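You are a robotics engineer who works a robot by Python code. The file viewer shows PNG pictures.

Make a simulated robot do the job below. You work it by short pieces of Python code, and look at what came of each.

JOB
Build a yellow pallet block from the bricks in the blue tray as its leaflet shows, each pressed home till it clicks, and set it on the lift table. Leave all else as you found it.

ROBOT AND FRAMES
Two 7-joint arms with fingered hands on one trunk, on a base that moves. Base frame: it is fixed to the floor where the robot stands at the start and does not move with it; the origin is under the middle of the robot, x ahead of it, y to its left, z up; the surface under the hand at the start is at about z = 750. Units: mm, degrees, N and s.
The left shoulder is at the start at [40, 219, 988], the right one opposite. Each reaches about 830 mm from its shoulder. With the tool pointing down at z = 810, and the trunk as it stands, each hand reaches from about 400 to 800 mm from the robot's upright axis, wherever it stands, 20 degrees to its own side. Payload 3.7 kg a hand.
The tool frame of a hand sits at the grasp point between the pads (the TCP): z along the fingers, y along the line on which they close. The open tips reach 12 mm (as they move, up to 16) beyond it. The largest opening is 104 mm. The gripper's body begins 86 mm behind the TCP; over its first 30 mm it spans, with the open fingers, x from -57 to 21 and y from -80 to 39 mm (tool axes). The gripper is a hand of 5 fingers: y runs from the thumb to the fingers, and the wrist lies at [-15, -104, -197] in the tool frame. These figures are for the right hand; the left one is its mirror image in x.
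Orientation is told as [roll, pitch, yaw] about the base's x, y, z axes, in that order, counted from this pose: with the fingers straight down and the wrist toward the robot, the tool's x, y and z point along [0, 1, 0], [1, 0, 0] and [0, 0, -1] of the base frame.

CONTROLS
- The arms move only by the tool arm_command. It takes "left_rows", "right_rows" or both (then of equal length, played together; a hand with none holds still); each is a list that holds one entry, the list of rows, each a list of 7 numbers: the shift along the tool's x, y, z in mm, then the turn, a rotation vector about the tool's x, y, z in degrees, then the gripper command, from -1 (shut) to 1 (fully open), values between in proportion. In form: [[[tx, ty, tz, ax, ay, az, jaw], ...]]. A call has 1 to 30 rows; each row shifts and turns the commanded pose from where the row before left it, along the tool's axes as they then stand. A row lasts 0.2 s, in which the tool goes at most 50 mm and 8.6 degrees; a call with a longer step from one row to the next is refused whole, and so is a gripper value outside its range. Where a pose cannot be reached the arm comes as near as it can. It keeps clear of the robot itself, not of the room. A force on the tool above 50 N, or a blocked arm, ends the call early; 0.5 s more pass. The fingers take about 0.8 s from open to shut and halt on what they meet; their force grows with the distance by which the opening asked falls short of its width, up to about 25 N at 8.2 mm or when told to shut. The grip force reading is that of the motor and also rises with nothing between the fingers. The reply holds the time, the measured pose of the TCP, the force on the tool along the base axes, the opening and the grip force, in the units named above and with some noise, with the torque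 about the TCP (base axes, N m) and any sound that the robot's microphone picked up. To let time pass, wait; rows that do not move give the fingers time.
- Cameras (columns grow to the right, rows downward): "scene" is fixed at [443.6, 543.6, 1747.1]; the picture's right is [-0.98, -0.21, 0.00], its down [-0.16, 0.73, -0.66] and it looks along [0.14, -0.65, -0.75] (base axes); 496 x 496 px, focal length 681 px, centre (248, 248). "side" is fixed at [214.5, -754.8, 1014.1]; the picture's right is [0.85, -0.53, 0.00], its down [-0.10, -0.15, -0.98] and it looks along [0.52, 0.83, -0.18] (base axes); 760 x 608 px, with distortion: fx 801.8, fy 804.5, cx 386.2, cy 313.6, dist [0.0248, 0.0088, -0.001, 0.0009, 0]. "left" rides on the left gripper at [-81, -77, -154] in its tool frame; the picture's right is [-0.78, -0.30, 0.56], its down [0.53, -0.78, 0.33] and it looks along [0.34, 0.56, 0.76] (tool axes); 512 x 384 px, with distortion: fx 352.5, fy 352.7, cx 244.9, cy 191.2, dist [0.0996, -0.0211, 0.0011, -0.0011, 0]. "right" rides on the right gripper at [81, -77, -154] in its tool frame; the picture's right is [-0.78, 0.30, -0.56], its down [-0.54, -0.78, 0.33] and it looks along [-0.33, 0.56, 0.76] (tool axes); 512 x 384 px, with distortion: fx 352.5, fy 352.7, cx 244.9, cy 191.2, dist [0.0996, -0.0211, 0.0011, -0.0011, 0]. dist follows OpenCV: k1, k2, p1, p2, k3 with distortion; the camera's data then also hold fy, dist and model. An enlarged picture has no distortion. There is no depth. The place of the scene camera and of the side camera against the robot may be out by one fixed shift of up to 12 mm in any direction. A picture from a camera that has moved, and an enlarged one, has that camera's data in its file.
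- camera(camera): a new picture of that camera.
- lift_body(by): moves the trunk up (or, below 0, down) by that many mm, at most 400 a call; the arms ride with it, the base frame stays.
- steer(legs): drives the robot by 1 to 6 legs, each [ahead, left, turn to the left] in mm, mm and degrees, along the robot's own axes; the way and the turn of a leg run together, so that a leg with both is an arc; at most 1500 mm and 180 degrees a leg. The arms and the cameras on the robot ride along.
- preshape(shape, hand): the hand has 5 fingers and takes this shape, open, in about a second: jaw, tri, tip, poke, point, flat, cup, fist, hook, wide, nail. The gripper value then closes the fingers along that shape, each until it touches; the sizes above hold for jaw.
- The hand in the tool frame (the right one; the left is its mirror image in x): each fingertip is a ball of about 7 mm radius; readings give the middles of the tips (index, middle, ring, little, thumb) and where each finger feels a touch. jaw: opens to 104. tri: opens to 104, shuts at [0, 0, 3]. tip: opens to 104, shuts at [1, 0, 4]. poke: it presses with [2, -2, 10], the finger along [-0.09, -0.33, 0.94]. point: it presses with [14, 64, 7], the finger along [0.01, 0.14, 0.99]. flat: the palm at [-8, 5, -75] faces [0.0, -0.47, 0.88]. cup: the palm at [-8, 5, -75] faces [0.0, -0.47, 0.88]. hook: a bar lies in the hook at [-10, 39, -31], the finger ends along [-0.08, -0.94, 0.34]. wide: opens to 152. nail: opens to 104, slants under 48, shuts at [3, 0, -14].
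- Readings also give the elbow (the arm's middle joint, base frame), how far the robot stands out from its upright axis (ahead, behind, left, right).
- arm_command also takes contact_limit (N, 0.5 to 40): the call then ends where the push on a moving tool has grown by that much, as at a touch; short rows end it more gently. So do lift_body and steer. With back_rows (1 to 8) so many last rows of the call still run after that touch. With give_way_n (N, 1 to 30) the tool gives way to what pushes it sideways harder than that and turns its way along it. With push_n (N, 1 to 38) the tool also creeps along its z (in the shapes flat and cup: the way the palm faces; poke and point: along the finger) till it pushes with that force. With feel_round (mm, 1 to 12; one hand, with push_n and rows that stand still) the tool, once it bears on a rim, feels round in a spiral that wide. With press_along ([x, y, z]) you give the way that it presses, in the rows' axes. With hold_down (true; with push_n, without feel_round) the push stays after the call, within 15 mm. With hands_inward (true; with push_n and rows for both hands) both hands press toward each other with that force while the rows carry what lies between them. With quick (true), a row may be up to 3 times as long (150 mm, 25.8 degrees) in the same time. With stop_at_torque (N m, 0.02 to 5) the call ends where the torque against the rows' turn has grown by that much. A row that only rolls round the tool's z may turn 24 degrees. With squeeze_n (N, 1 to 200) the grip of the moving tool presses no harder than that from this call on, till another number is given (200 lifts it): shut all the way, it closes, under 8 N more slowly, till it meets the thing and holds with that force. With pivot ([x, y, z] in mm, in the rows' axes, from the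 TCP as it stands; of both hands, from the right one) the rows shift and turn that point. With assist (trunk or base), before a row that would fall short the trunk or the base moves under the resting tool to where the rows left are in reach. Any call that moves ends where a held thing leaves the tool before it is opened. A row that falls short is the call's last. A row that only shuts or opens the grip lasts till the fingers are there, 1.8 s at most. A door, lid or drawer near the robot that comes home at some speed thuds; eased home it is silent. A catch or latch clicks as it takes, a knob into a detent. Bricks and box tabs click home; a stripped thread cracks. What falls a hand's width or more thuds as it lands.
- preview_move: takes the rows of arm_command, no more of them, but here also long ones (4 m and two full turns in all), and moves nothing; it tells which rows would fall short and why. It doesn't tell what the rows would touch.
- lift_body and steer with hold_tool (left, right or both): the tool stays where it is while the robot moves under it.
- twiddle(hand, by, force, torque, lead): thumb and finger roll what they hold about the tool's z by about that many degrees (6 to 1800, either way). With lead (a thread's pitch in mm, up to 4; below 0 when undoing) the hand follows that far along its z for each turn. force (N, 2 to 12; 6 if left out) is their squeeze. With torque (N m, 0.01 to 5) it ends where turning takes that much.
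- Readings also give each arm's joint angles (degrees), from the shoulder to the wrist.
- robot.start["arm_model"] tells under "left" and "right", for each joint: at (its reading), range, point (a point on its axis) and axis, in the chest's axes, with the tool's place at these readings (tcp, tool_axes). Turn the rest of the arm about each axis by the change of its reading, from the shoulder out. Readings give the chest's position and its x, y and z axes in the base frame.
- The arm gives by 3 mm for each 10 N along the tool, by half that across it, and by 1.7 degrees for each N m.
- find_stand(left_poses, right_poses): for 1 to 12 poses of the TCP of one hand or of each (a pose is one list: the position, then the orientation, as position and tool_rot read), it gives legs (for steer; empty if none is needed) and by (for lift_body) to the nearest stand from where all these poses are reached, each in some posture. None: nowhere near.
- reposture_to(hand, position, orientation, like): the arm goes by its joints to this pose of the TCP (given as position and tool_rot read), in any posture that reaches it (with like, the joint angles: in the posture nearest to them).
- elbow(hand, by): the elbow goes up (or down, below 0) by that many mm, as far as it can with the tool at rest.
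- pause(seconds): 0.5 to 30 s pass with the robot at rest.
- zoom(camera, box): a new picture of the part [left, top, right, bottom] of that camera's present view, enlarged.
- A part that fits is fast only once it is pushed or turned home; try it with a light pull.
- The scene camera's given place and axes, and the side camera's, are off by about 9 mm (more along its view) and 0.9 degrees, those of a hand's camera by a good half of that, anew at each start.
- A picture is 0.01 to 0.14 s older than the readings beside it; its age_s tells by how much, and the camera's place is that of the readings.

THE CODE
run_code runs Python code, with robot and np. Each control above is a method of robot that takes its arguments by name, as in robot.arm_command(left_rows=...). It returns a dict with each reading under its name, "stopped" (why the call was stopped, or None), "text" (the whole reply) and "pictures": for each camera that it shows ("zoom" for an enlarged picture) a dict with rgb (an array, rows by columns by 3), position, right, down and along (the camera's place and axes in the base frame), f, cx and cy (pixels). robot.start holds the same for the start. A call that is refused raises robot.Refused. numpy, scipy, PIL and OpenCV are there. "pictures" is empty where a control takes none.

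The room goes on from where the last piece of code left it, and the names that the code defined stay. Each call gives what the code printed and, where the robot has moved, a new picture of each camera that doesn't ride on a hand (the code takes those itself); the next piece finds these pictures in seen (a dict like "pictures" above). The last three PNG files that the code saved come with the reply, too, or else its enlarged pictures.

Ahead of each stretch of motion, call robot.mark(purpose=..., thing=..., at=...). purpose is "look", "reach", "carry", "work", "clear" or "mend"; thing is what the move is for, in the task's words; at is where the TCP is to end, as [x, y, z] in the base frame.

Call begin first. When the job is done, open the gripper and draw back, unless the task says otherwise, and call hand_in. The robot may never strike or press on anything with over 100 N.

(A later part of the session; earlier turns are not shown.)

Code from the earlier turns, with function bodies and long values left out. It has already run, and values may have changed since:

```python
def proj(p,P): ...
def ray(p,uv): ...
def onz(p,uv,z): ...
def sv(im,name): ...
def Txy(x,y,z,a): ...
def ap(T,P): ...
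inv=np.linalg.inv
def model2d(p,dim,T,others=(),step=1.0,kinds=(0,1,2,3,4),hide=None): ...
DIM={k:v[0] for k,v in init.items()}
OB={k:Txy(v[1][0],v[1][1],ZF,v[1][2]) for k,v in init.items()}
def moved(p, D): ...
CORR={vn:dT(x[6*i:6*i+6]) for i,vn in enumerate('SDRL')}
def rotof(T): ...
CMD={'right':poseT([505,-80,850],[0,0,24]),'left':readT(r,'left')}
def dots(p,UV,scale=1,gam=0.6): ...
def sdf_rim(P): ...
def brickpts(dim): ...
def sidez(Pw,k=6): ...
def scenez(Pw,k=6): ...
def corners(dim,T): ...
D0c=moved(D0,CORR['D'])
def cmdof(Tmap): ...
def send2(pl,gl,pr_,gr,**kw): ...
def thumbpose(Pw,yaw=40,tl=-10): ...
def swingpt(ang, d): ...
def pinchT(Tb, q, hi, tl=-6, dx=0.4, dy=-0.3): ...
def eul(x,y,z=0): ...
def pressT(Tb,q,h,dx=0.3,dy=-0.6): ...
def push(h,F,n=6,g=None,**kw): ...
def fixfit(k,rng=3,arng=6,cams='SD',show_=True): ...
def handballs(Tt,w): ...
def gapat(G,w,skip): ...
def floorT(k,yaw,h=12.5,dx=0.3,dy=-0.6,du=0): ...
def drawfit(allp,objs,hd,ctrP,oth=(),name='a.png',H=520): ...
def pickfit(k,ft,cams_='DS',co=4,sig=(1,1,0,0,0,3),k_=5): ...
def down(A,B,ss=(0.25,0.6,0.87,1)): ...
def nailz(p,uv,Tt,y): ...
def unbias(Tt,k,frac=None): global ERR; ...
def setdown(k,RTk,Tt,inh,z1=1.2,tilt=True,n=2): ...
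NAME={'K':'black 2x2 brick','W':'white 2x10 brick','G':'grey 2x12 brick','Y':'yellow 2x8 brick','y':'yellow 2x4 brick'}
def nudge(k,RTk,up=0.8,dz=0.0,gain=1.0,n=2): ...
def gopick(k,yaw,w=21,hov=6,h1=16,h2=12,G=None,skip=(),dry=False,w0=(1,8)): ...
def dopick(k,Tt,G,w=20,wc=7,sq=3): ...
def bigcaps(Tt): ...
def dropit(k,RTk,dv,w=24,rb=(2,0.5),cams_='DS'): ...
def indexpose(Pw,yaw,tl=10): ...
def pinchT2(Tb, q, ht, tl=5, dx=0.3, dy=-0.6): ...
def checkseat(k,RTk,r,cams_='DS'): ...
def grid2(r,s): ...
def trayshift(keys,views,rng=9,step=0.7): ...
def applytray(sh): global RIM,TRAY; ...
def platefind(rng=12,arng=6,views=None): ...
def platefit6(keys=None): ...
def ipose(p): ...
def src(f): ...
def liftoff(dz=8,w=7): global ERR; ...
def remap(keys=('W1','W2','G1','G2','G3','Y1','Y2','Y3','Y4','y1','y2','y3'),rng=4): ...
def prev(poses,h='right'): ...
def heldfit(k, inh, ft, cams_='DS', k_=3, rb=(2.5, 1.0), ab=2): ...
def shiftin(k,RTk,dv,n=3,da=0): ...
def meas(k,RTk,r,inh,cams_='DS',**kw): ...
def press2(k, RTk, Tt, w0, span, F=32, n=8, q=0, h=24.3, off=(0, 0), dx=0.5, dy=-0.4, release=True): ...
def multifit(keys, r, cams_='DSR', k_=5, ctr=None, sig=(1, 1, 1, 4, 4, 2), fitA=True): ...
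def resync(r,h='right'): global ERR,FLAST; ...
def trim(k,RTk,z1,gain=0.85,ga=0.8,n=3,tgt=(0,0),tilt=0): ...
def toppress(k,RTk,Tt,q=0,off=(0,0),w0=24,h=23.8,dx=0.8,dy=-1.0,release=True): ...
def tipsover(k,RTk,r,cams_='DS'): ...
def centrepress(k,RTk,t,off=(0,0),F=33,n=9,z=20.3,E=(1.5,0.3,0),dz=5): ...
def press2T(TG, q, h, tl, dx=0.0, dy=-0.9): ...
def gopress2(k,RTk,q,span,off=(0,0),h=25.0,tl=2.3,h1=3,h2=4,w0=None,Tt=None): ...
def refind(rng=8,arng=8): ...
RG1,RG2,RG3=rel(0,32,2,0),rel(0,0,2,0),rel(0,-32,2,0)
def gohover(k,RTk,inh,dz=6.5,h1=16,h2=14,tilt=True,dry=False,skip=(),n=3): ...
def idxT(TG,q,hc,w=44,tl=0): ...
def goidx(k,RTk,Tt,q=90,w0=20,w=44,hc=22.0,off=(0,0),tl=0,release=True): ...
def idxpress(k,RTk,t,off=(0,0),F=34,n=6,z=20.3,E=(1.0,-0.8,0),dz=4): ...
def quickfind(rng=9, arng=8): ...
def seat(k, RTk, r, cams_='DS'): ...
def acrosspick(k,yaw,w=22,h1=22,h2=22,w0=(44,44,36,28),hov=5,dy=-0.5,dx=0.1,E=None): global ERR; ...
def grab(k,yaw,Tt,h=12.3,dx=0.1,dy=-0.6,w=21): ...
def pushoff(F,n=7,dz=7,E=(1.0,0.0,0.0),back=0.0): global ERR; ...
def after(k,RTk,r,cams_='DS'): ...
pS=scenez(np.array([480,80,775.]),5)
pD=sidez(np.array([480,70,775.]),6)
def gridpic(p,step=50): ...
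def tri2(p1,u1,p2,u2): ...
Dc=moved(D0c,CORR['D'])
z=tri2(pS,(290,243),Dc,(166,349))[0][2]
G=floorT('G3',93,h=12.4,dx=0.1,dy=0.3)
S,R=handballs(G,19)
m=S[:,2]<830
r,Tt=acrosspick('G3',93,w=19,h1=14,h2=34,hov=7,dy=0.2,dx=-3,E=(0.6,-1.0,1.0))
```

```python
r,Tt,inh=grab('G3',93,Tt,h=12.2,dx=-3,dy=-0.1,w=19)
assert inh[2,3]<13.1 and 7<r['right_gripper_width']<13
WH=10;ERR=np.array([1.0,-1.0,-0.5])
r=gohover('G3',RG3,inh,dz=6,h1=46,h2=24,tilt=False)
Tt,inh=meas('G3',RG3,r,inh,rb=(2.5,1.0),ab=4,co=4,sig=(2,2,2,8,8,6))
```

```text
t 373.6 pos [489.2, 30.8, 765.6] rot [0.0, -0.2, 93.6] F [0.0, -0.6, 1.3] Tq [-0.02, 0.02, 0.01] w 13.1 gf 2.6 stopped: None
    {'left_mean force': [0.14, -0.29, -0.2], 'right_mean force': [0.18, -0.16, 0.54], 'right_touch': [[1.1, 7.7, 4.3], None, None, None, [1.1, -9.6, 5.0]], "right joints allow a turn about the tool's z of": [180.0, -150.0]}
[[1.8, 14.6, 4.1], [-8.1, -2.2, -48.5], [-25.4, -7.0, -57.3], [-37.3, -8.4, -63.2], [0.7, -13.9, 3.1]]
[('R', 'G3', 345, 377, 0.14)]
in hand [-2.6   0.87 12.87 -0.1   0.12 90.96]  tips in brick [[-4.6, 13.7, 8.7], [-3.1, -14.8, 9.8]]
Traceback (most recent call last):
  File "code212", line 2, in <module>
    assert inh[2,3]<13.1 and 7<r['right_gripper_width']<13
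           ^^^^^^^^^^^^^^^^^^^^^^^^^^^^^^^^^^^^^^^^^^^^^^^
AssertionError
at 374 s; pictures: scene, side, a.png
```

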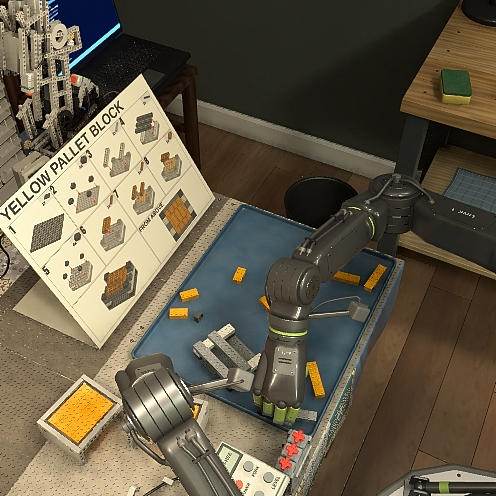

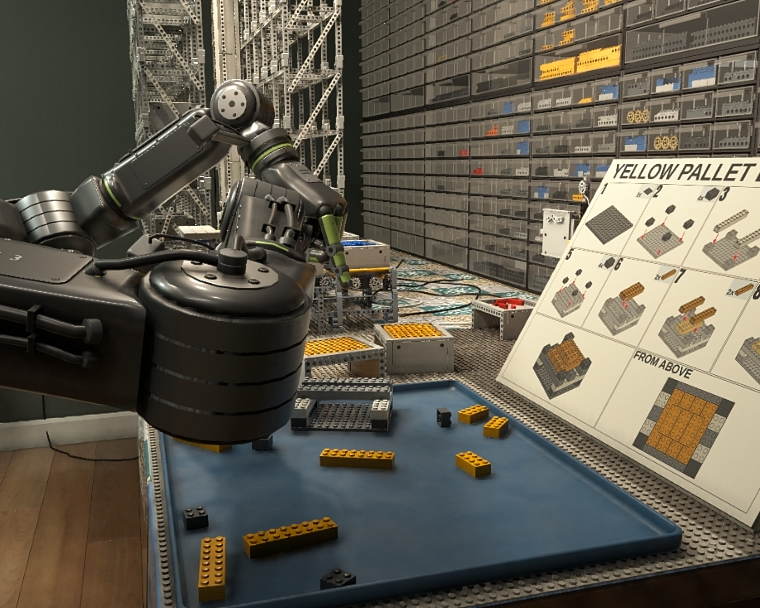

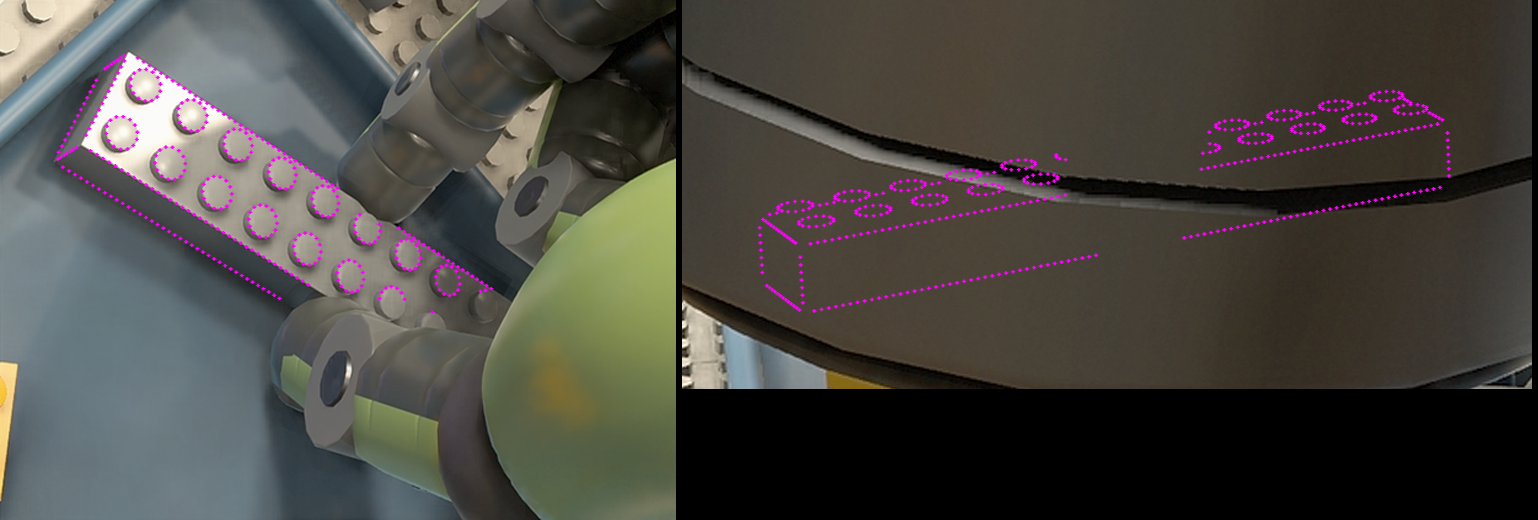

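```python
WH=10;ERR=np.array([1.0,-1.0,-0.5])
r=gohover('G3',RG3,inh,dz=7,h1=48,h2=24,tilt=False)
Tt,inh=meas('G3',RG3,r,inh,rb=(2.5,1.0),ab=4,co=4,sig=(2,2,2,8,8,6))
```

```text
11 [ 0.   0.  54.6] [(1.2, 'rim'), (1.6, 'rim'), (11.2, 'rim'), (21.4, 'G2'), (12.5, 'G2'), (14.6, 'G2'), (17.3, 'G2'), (15.8, 'G2'), (13.0, 'G2'), (9.8, 'G2'), (4.6, 'G2')]
every row is in reach
t 376.5 pos [584.8, -72.4, 793.9] rot [0.0, -0.1, 54.3] F [-0.7, 0.7, 0.2] Tq [0.0, -0.04, -0.01] w 11.0 gf 2.1 stopped: None
    {'left_mean force': [0.38, -0.2, 0.08], 'right_mean force': [0.18, -0.49, 0.16], 'right_touch': [[-0.8, 7.6, 4.1], None, None, None, [0.4, -7.7, 3.2]], "right joints allow a turn about the tool's z of": [190.0, -150.0]}
[[0.6, 12.8, 3.3], [-8.0, -2.6, -52.7], [-25.3, -6.2, -59.5], [-36.9, -6.7, -65.3], [0.7, -13.9, 3.1]]
plate moved [-0.05  0.05  0.01]
 tool [585.41 -73.21 793.83] [-0.   -0.13 54.28]  minus cmd [ 1.03 -1.89 -2.31] [-0.   -0.13 -0.32]
[('R', 'G3', 353, 376, 0.2), ('D', 'G3', 447, 523, 0.31), ('S', 'G3', 314, 350, 0.26)]
in hand [-2.77  0.58 13.03  0.34 -0.38 90.26]  tips in brick [[-3.4, 12.1, 9.8], [-3.4, -14.6, 9.8]]
OFFSET [ 0.77 -1.03  4.99 -0.3  -0.03  0.36]
at 377 s; pictures: scene, side, a.png
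```

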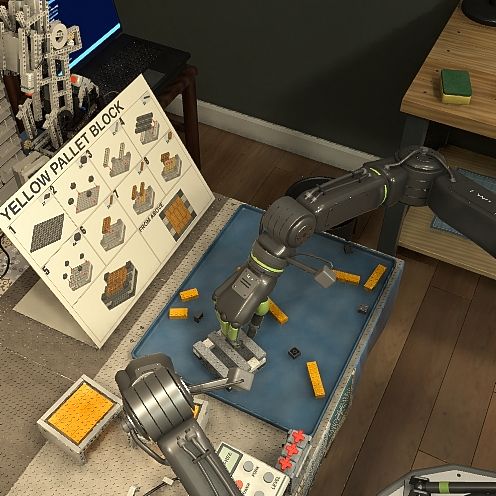

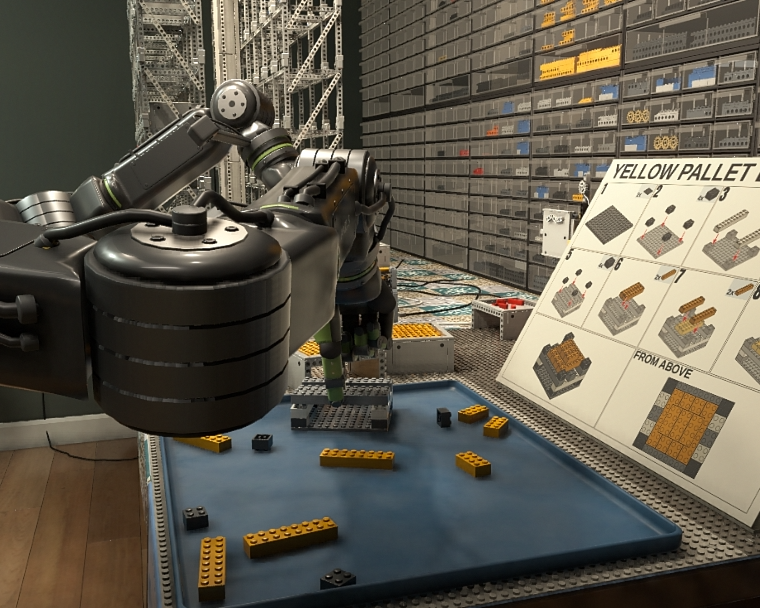

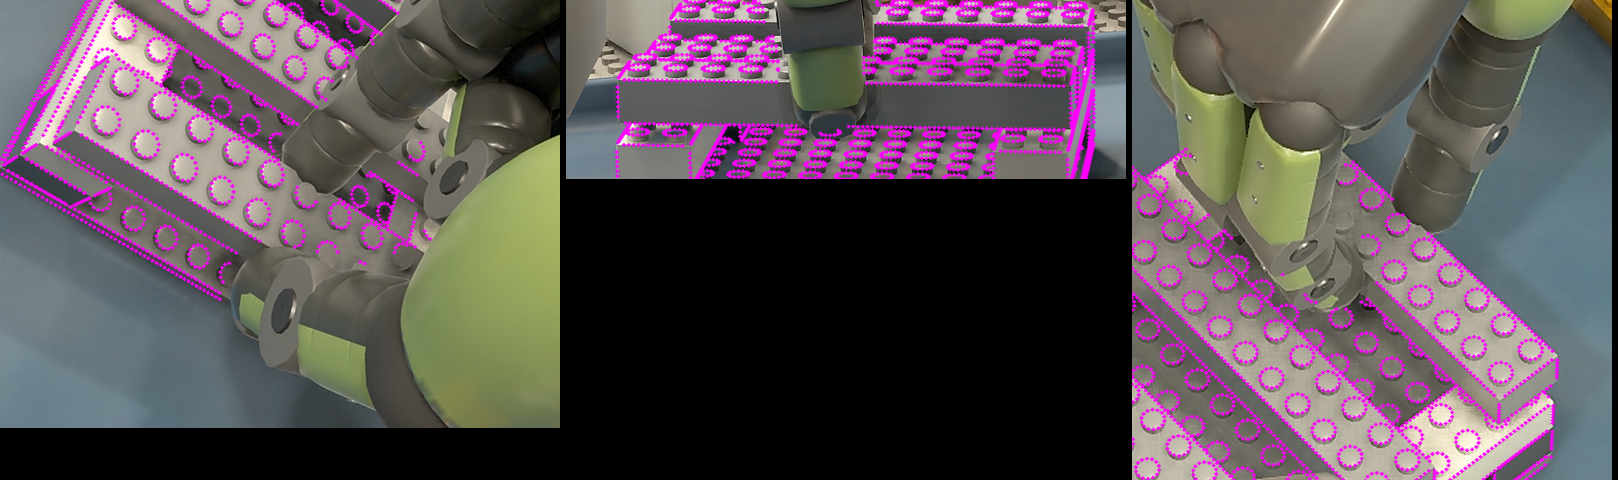

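```python
r=setdown('G3',RG3,Tt,inh,z1=2.3,tilt=False,n=2)
Tt,inh=meas('G3',RG3,r,inh,ab=1.0)
```

```text
t 377.8 pos [583.2, -71.1, 792.7] rot [0.0, -0.2, 54.3] F [0.2, -0.3, 0.9] Tq [-0.04, 0.05, 0.03] w 11.0 gf 2.7 stopped: None
    {'left_mean force': [-0.12, -0.23, 0.02], 'right_mean force': [0.15, -0.1, -0.12], 'right_touch': [[-0.3, 7.8, 3.6], None, None, None, [-0.1, -8.4, 3.3]], "right joints allow a turn about the tool's z of": [190.0, -150.0]}
plate moved [ 0. -0. -0.]
 tool [585.14 -71.55 791.8 ] [-0.02 -0.11 54.32]  minus cmd [ 0.77 -1.52 -1.65] [-0.02 -0.11  0.07]
[('R', 'G3', 352, 376, 0.22), ('D', 'G3', 477, 522, 0.28), ('S', 'G3', 323, 350, 0.25)]
in hand [-2.77  0.6  13.06  0.3  -0.3  90.26]  tips in brick [[-3.4, 12.1, 9.8], [-3.4, -14.6, 9.9]]
OFFSET [-0.42  0.18  2.92 -0.22 -0.03  0.39]
at 378 s; pictures: scene, side, a.png
```

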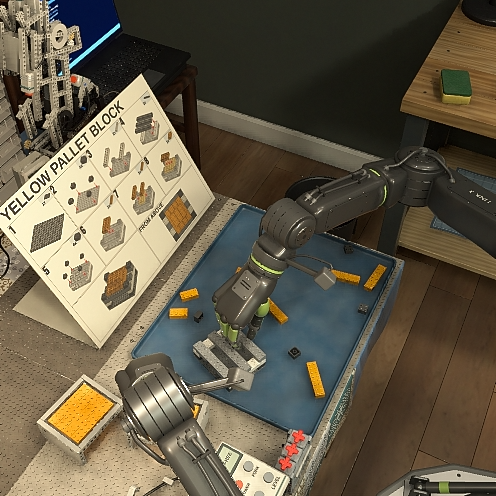

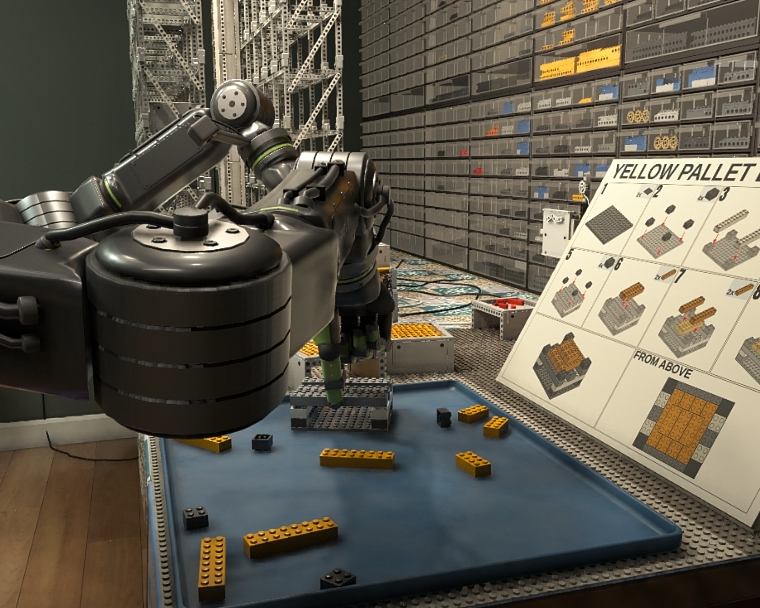

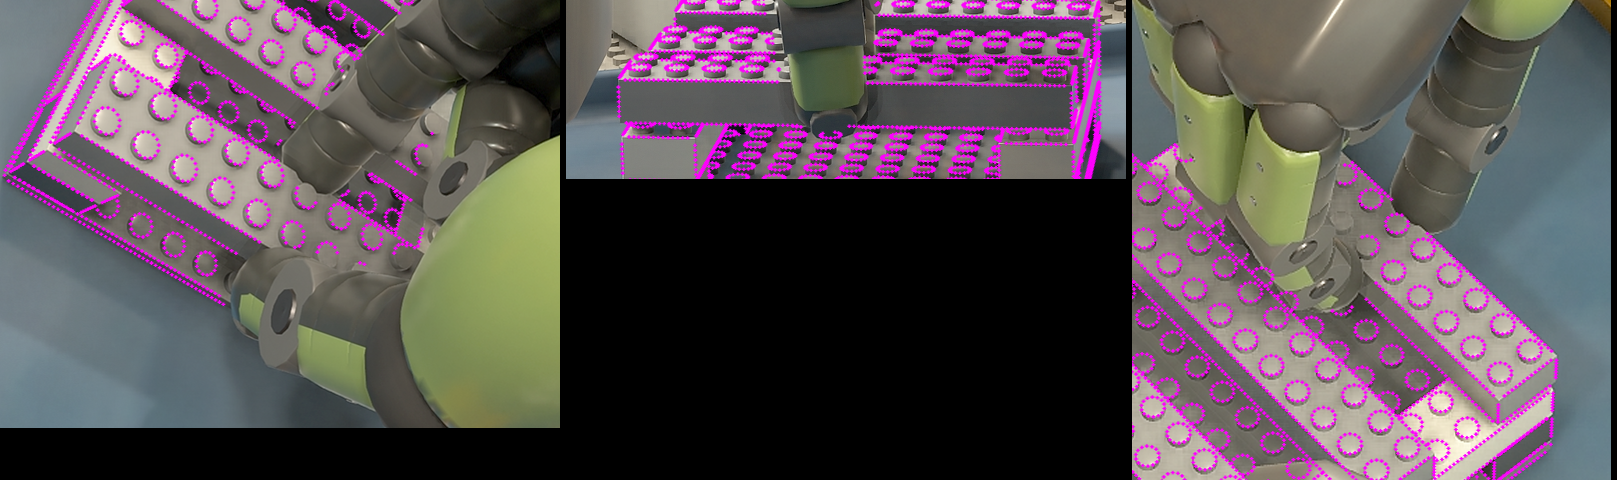

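```python
r=trim('G3',RG3,1.5,gain=0.8,ga=0.9,n=2)
Tt,inh=meas('G3',RG3,r,inh,ab=1.0)
```

```text
t 378.5 pos [585.0, -70.5, 792.9] rot [0.1, -0.1, 53.9] F [-0.3, -0.2, 0.0] Tq [-0.01, -0.01, -0.02] w 11.0 gf 3.1 stopped: None
    {'right_touch': [[-0.5, 7.5, 3.8], None, None, None, [0.1, -7.9, 2.4]], "right joints allow a turn about the tool's z of": [190.0, -150.0]}
plate moved [0.04 0.01 0.  ]
 tool [586.45 -71.4  791.23] [ 0.05 -0.14 53.82]  minus cmd [ 1.89 -1.07 -0.81] [ 0.05 -0.14 -0.07]
[('R', 'G3', 357, 376, 0.2), ('D', 'G3', 484, 520, 0.27), ('S', 'G3', 329, 353, 0.22)]
in hand [-2.75  0.59 12.99  0.28 -0.25 90.25]  tips in brick [[-3.4, 12.1, 9.8], [-3.4, -14.6, 9.8]]
OFFSET [ 0.47  1.04  2.47 -0.17  0.07 -0.09]
at 379 s; pictures: scene, side, a.png
```

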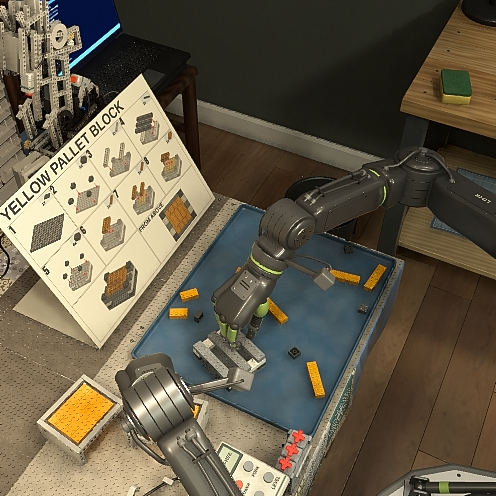

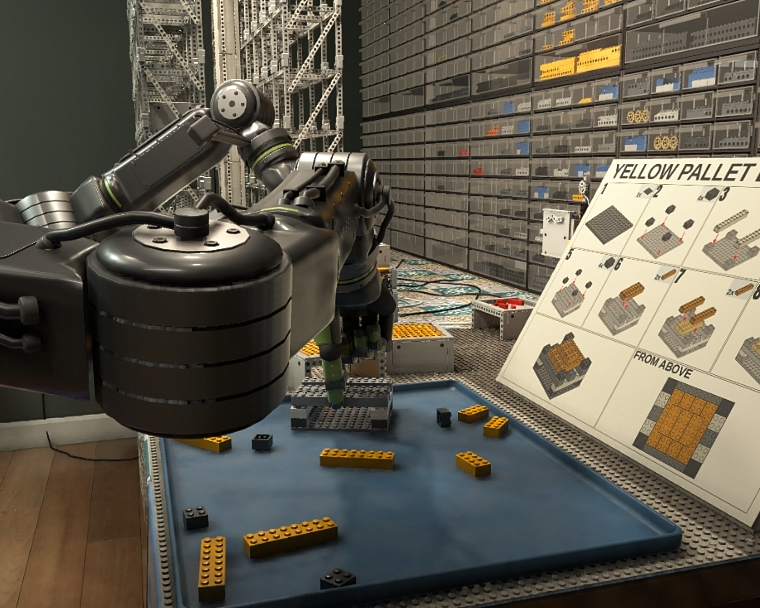

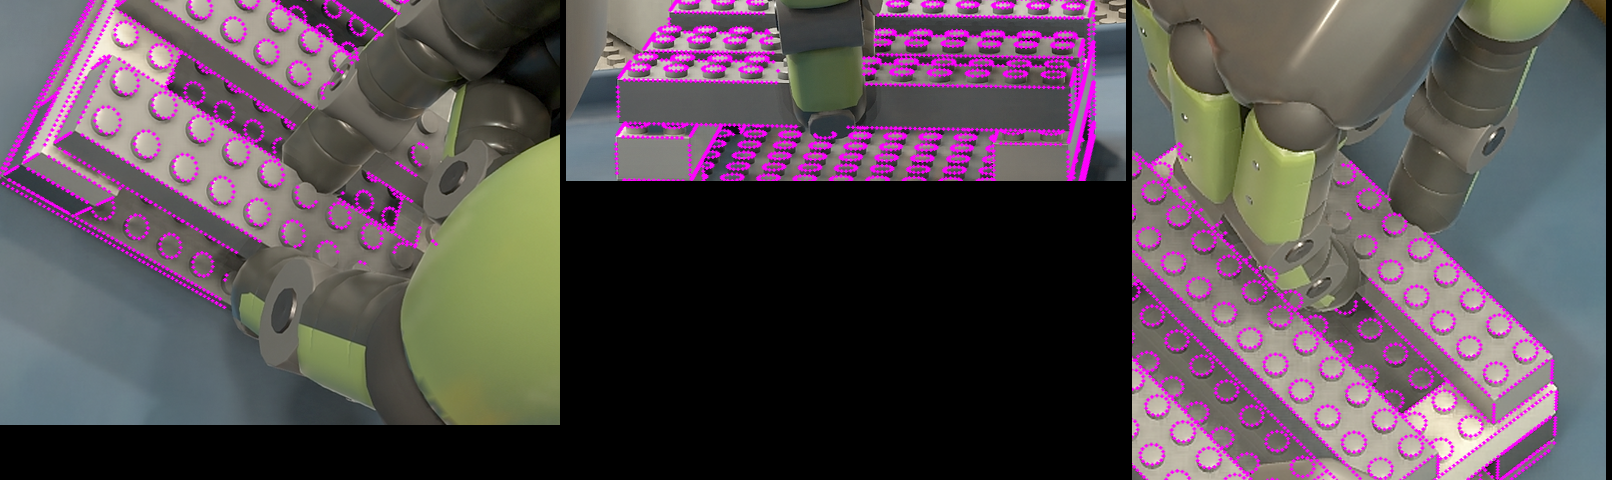

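```python
r=trim('G3',RG3,1.5,gain=0.75,ga=0,n=2)
Tt,inh=meas('G3',RG3,r,inh,ab=1.0)
```

```text
t 379.2 pos [583.6, -71.3, 791.2] rot [0.0, -0.2, 53.9] F [-0.6, 0.2, 1.0] Tq [-0.02, 0.01, -0.01] w 11.0 gf 2.9 stopped: None
    {'right_touch': [[-0.1, 7.6, 3.9], None, None, None, [0.1, -8.1, 2.3]], "right joints allow a turn about the tool's z of": [190.0, -150.0]}
plate moved [-0.05 -0.02 -0.  ]
 tool [584.38 -71.94 790.34] [-0.   -0.14 53.8 ]  minus cmd [ 0.56 -1.19 -0.73] [-0.   -0.14 -0.09]
[('R', 'G3', 346, 377, 0.21), ('D', 'G3', 486, 517, 0.25), ('S', 'G3', 330, 352, 0.26)]
in hand [-2.81  0.78 12.89 -0.15  0.12 90.52]  tips in brick [[-3.5, 12.0, 9.6], [-3.4, -14.7, 9.8]]
OFFSET [-0.76 -0.42  1.62  0.37 -0.02 -0.38]
at 379 s; pictures: scene, side, a.png
```

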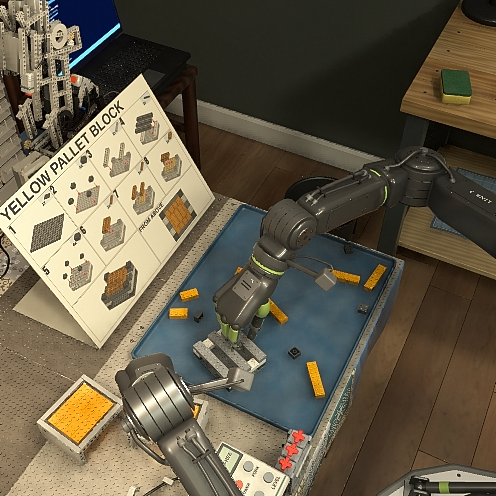

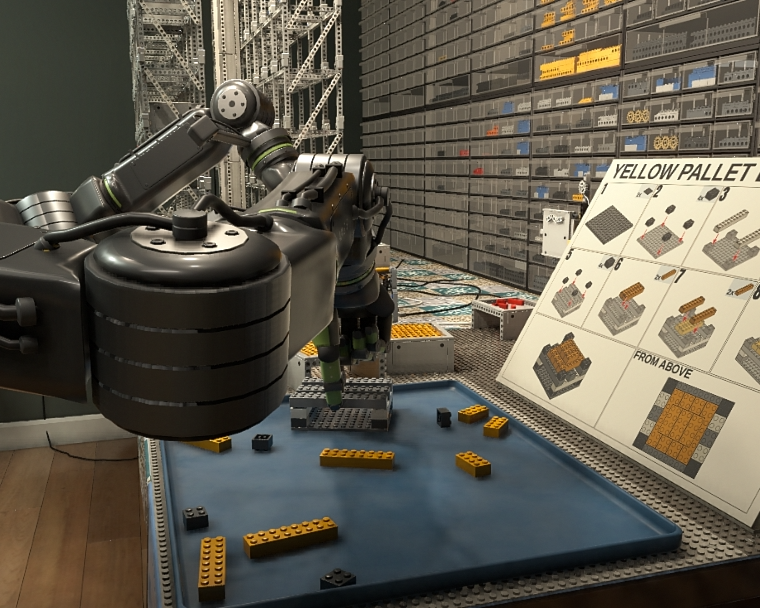

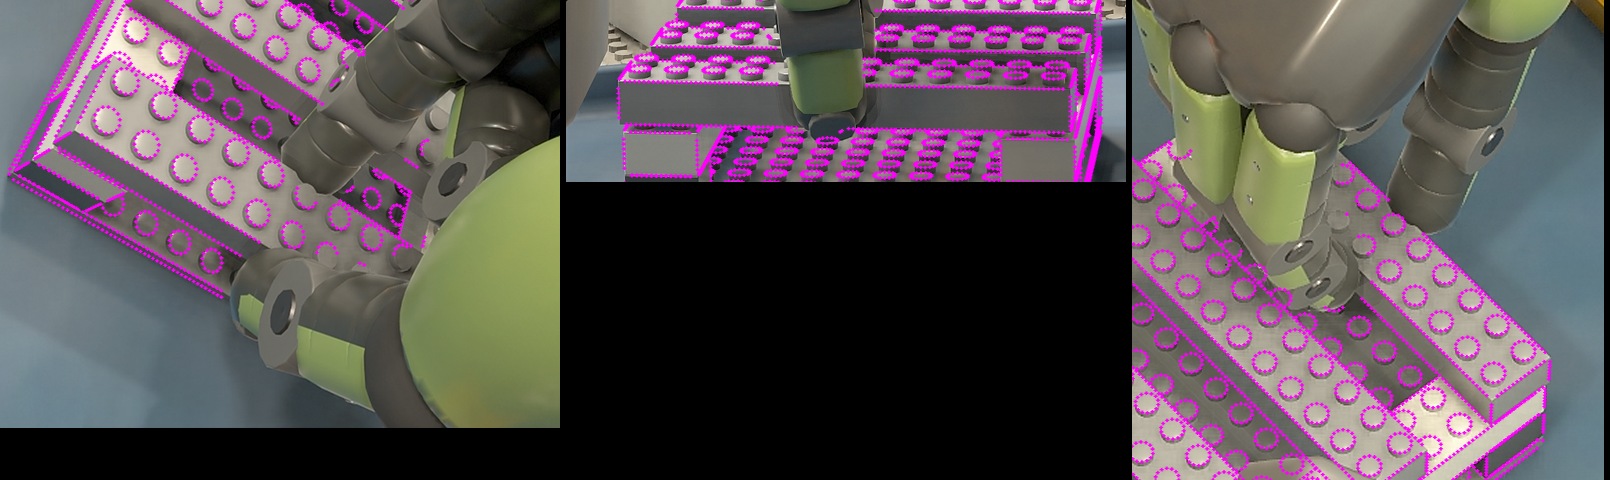

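```python
r=shiftin('G3',RG3,[0.7,0.4,0.25],n=3,da=0.2)
Tt,inh=meas('G3',RG3,r,inh,ab=1.0)
```

```text
t 379.9 pos [583.6, -71.8, 791.6] rot [0.1, -0.1, 53.9] F [0.5, 1.0, 0.3] Tq [0.03, -0.01, 0.01] w 11.0 gf 3.0 stopped: None
    {'left_mean force': [-0.03, 0.18, -0.3], 'right_mean force': [0.17, 0.3, 0.75], 'right_touch': [[-0.2, 9.1, 3.9], None, None, None, [-0.2, -7.7, 3.4]], "right joints allow a turn about the tool's z of": [190.0, -150.0]}
plate moved [-0.09 -0.17  0.06]
 tool [585.13 -72.34 790.13] [ 0.05 -0.13 53.86]  minus cmd [ 0.51 -1.5  -1.18] [ 0.05 -0.13 -0.23]
[('R', 'G3', 357, 380, 0.21), ('D', 'G3', 482, 519, 0.28), ('S', 'G3', 329, 354, 0.26)]
in hand [-2.66  0.81 12.8  -0.24 -0.01 90.4 ]  tips in brick [[-3.3, 12.0, 9.5], [-3.2, -14.7, 9.7]]
OFFSET [-0.02 -0.1   1.56  0.32 -0.11 -0.26]
at 380 s; pictures: scene, side, a.png
```

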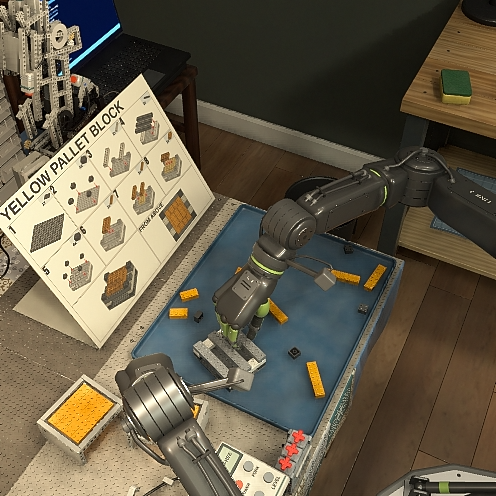

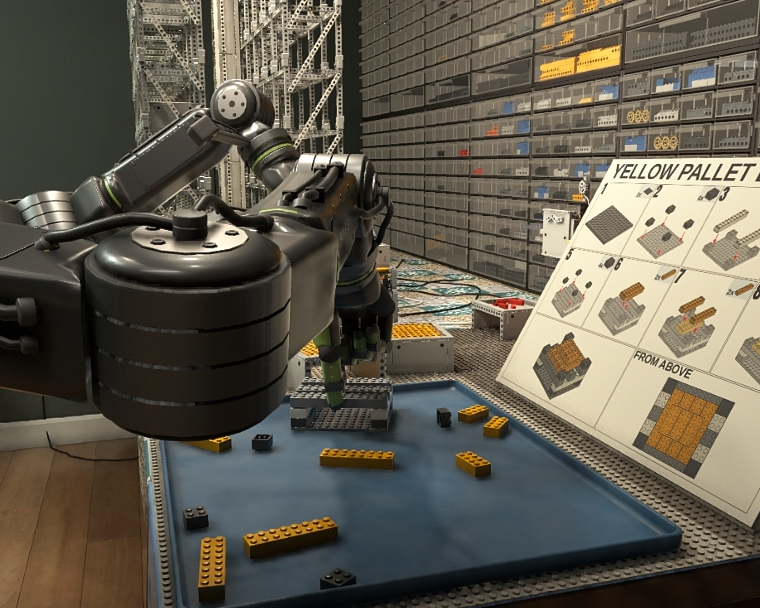

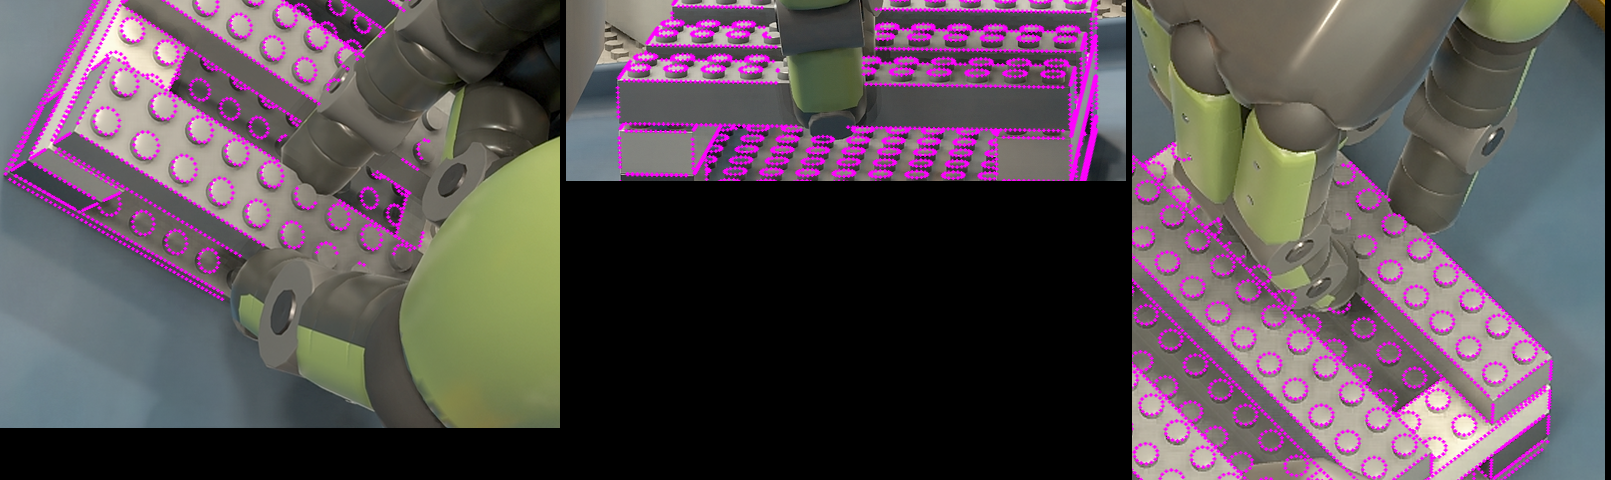

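```python
r=goidx('G3',RG3,Tt,w0=18,off=(0,-1.8),hc=21.8)
Tt=seat('G3',RG3,r)
t=ap(inv(OB['P']@RG3)@Tt,np.array(r['right_fingertips'])[[0,4]]);print(t.round(1))
```

```text
t 381.0 pos [583.6, -72.0, 791.3] rot [0.0, -0.1, 53.9] F [-1.6, -0.6, -0.3] Tq [-0.02, -0.03, -0.01] w 18.1 gf 0.2 stopped: None
    {'left_mean force': [0.12, -0.07, 0.03], 'right_mean force': [-0.01, 0.21, 0.41], "right joints allow a turn about the tool's z of": [190.0, -150.0]}
t 382.8 pos [568.3, -99.4, 802.1] rot [0.0, -0.2, 53.9] F [-0.1, 0.0, -0.6] Tq [0.0, 0.0, 0.0] w 41.8 gf 0.0 stopped: None
    {"right joints allow a turn about the tool's z of": [180.0, -150.0]}
[[0.4, 28.7, 3.9], [-8.9, -4.2, -46.2], [-25.2, -6.9, -55.7], [-36.1, -8.1, -62.5], [0.4, -29.8, 2.6]]
[('R', 'A', 1909, 2084, 0.31), ('D', 'A', 2152, 2348, 0.31), ('S', 'A', 2142, 2907, 0.26)]
plate moved [ 0.07 -0.17  0.06]
 tool [569.69 -99.38 801.  ] [-0.01 -0.08 53.78]  minus cmd [ 0.7  -2.75 -1.68] [ 0.04 -0.25 -0.16]
[(767, (1.45, 0, 0)), (536, (0.7, 0, 0.8)), (435, (0.7, 0, -0.8)), (434, (0.7, -5, 0)), (419, (0.7, 5, 0)), (396, (0, 0, 0))]
[('R', 'G3', 448, 482, 0.2), ('D', 'G3', 469, 501, 0.27), ('S', 'G3', 534, 589, 0.25)]
PLATE [606.97 -47.88 -36.22] SEAT [-0.02  0.11  1.49  0.37  0.01 -0.01]
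[[  0.4  -3.   21.4]
 [  0.4 -61.5  22.5]]
at 383 s; pictures: scene, side, a.png
```

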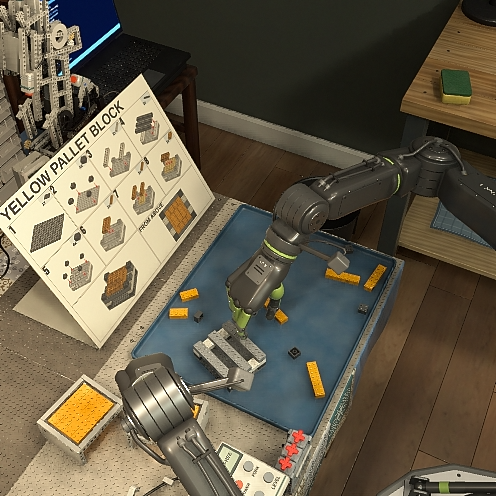

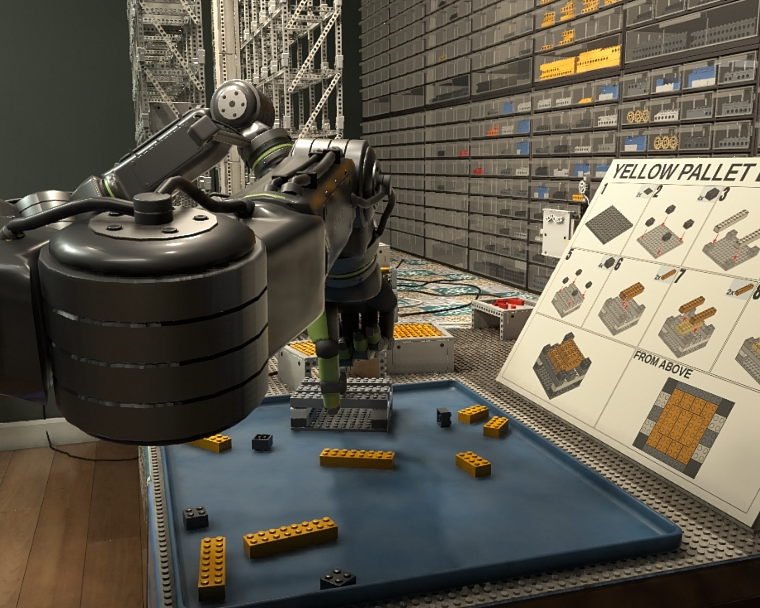

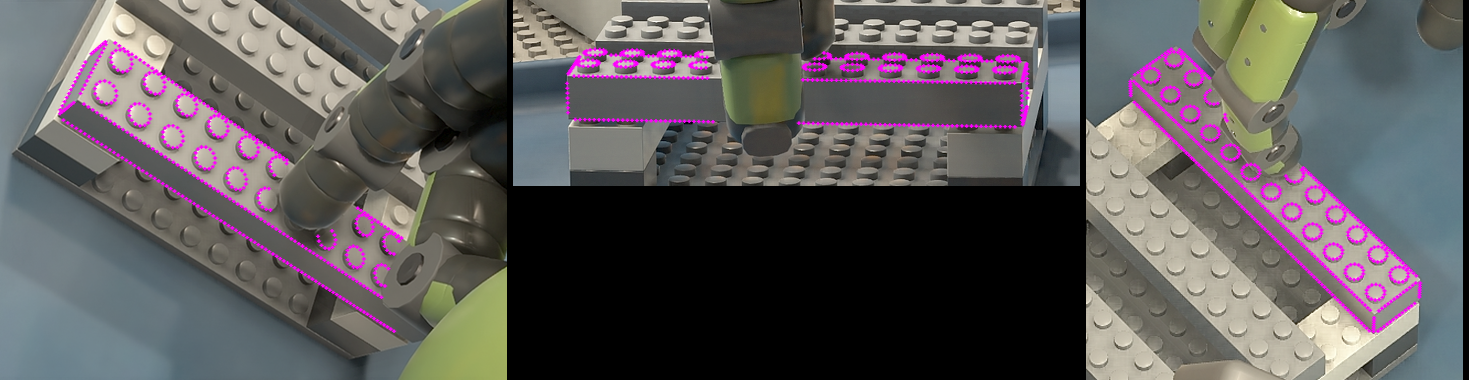

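```python
robot.mark(purpose='work',thing=NAME['G'],at=(Txy(0,0,-4,0)@CMD['right'])[:3,3].tolist())
r=pushoff(37,n=7,E=(0.8,-0.8,0),dz=8,back=1.3)
Tt=after('G3',RG3,r)
```

```text
t 384.7 pos [570.2, -96.4, 796.8] rot [-0.5, -3.1, 53.9] F [-2.5, -2.3, 35.8] Tq [0.83, -0.51, 0.03] w 41.2 gf 0.1 stopped: None
    {'left_mean force': [-0.08, 0.02, -0.27], 'right_mean force': [-1.26, -1.13, 32.78], 'right_touch': [[3.5, 27.3, 11.9], None, None, None, None], "right joints allow a turn about the tool's z of": [190.0, -160.0], 'heard': 'click'}
[[0.4, 26.2, 4.5], [-8.9, -4.2, -46.2], [-25.2, -6.9, -55.7], [-36.1, -8.1, -62.5], [0.4, -29.8, 2.6]]
t 385.8 pos [567.9, -97.1, 805.4] rot [-0.1, 0.2, 53.8] F [-0.3, 0.4, 0.5] Tq [0.02, -0.02, 0.01] w 46.2 gf 0.0 stopped: None
    {"right joints allow a turn about the tool's z of": [190.0, -150.0]}
[(2327, 0.0, [3.0, 4.0]), (1981, 1.4, [2.0, 4.0]), (1764, -1.3, [3.0, 4.0])]
[('R', 'A', 1930, 2123, 0.31), ('D', 'A', 2114, 2295, 0.33), ('S', 'A', 2083, 2900, 0.24)]
plate moved [-0.18 -0.47  0.18]
 tool [568.76 -98.33 806.44] [-0.    0.14 53.82]  minus cmd [ 0.86 -1.23  1.04] [ 0.05 -0.03 -0.12]
[(843, (0, 0, 0)), (564, (0.7, 0, -0.8)), (465, (0.7, 5, 0)), (425, (0.7, 0, 0.8)), (387, (0.7, -5, 0)), (225, (1.45, 0, 0))]
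[('R', 'G3', 474, 511, 0.24), ('D', 'G3', 492, 527, 0.23), ('S', 'G3', 588, 639, 0.23)]
PLATE [609.55 -44.15 -36.  ] SEAT [-0.01  0.1  -0.05  0.39  0.01  0.01]
G3 flush
at 386 s; pictures: scene, side, a.png
```

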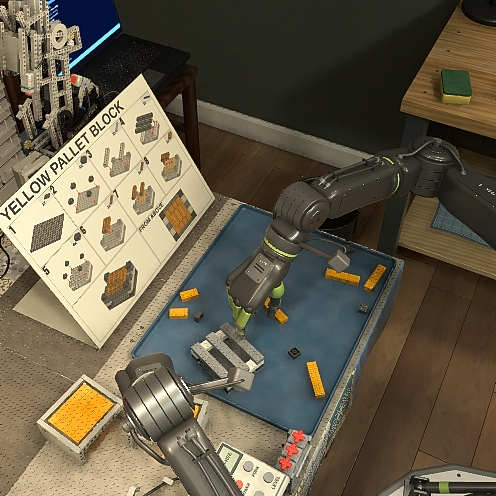

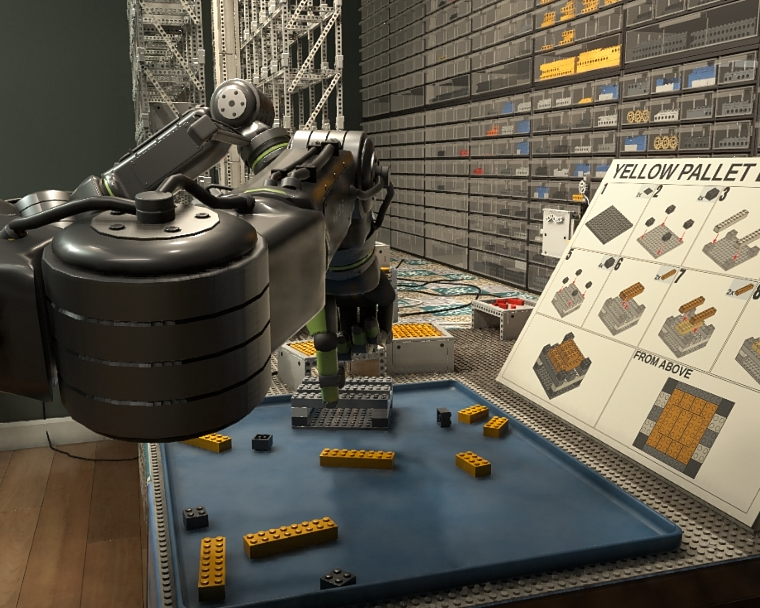

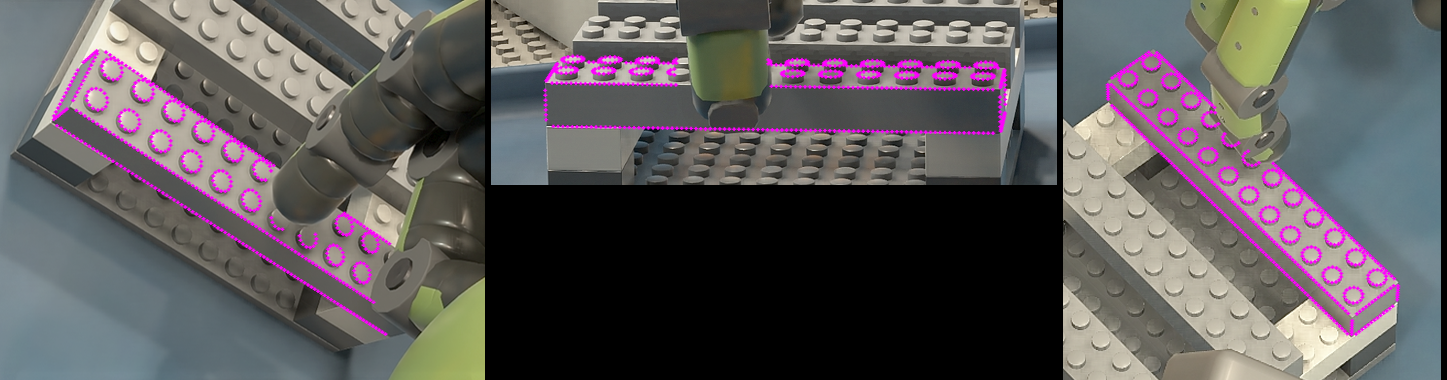

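```python
for k in ['K5','K6','K7','K8']: print(k,OB[k].round(2).tolist())
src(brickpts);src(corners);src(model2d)
ims=[]
for k in ['K5','K6']:
    c=OB[k][:3,3]
    for f in (scenez,sidez):
        p=f(c);uv=model2d(p,DIM[k],OB[k],[],hide=None)[1];u=proj(p,c[None])[0];hw=70 if f is scenez else 100;s=200/hw
        im=dots(p,uv,s,0.7)[int((u[1]-hw)*s):int((u[1]+hw)*s),int((u[0]-hw)*s):int((u[0]+hw)*s)];ims.append(im[:398,:398])
sv(np.hstack(ims),'a.png')
```

```text
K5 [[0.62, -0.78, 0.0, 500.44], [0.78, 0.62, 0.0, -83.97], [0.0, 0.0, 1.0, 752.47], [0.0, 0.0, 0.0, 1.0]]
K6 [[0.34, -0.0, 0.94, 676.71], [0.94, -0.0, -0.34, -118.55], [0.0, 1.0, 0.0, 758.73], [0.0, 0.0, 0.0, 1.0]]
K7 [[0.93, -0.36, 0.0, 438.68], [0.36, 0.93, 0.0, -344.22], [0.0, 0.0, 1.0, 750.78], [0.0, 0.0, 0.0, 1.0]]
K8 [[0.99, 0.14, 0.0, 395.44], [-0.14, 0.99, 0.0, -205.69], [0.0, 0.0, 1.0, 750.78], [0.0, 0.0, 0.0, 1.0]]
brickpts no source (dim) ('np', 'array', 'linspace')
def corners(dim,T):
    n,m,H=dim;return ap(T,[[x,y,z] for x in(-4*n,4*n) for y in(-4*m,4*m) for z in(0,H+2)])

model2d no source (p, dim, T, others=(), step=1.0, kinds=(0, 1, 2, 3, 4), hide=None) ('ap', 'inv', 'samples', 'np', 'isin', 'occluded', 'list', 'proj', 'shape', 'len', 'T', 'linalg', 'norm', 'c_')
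at 386 s; pictures: a.png
```

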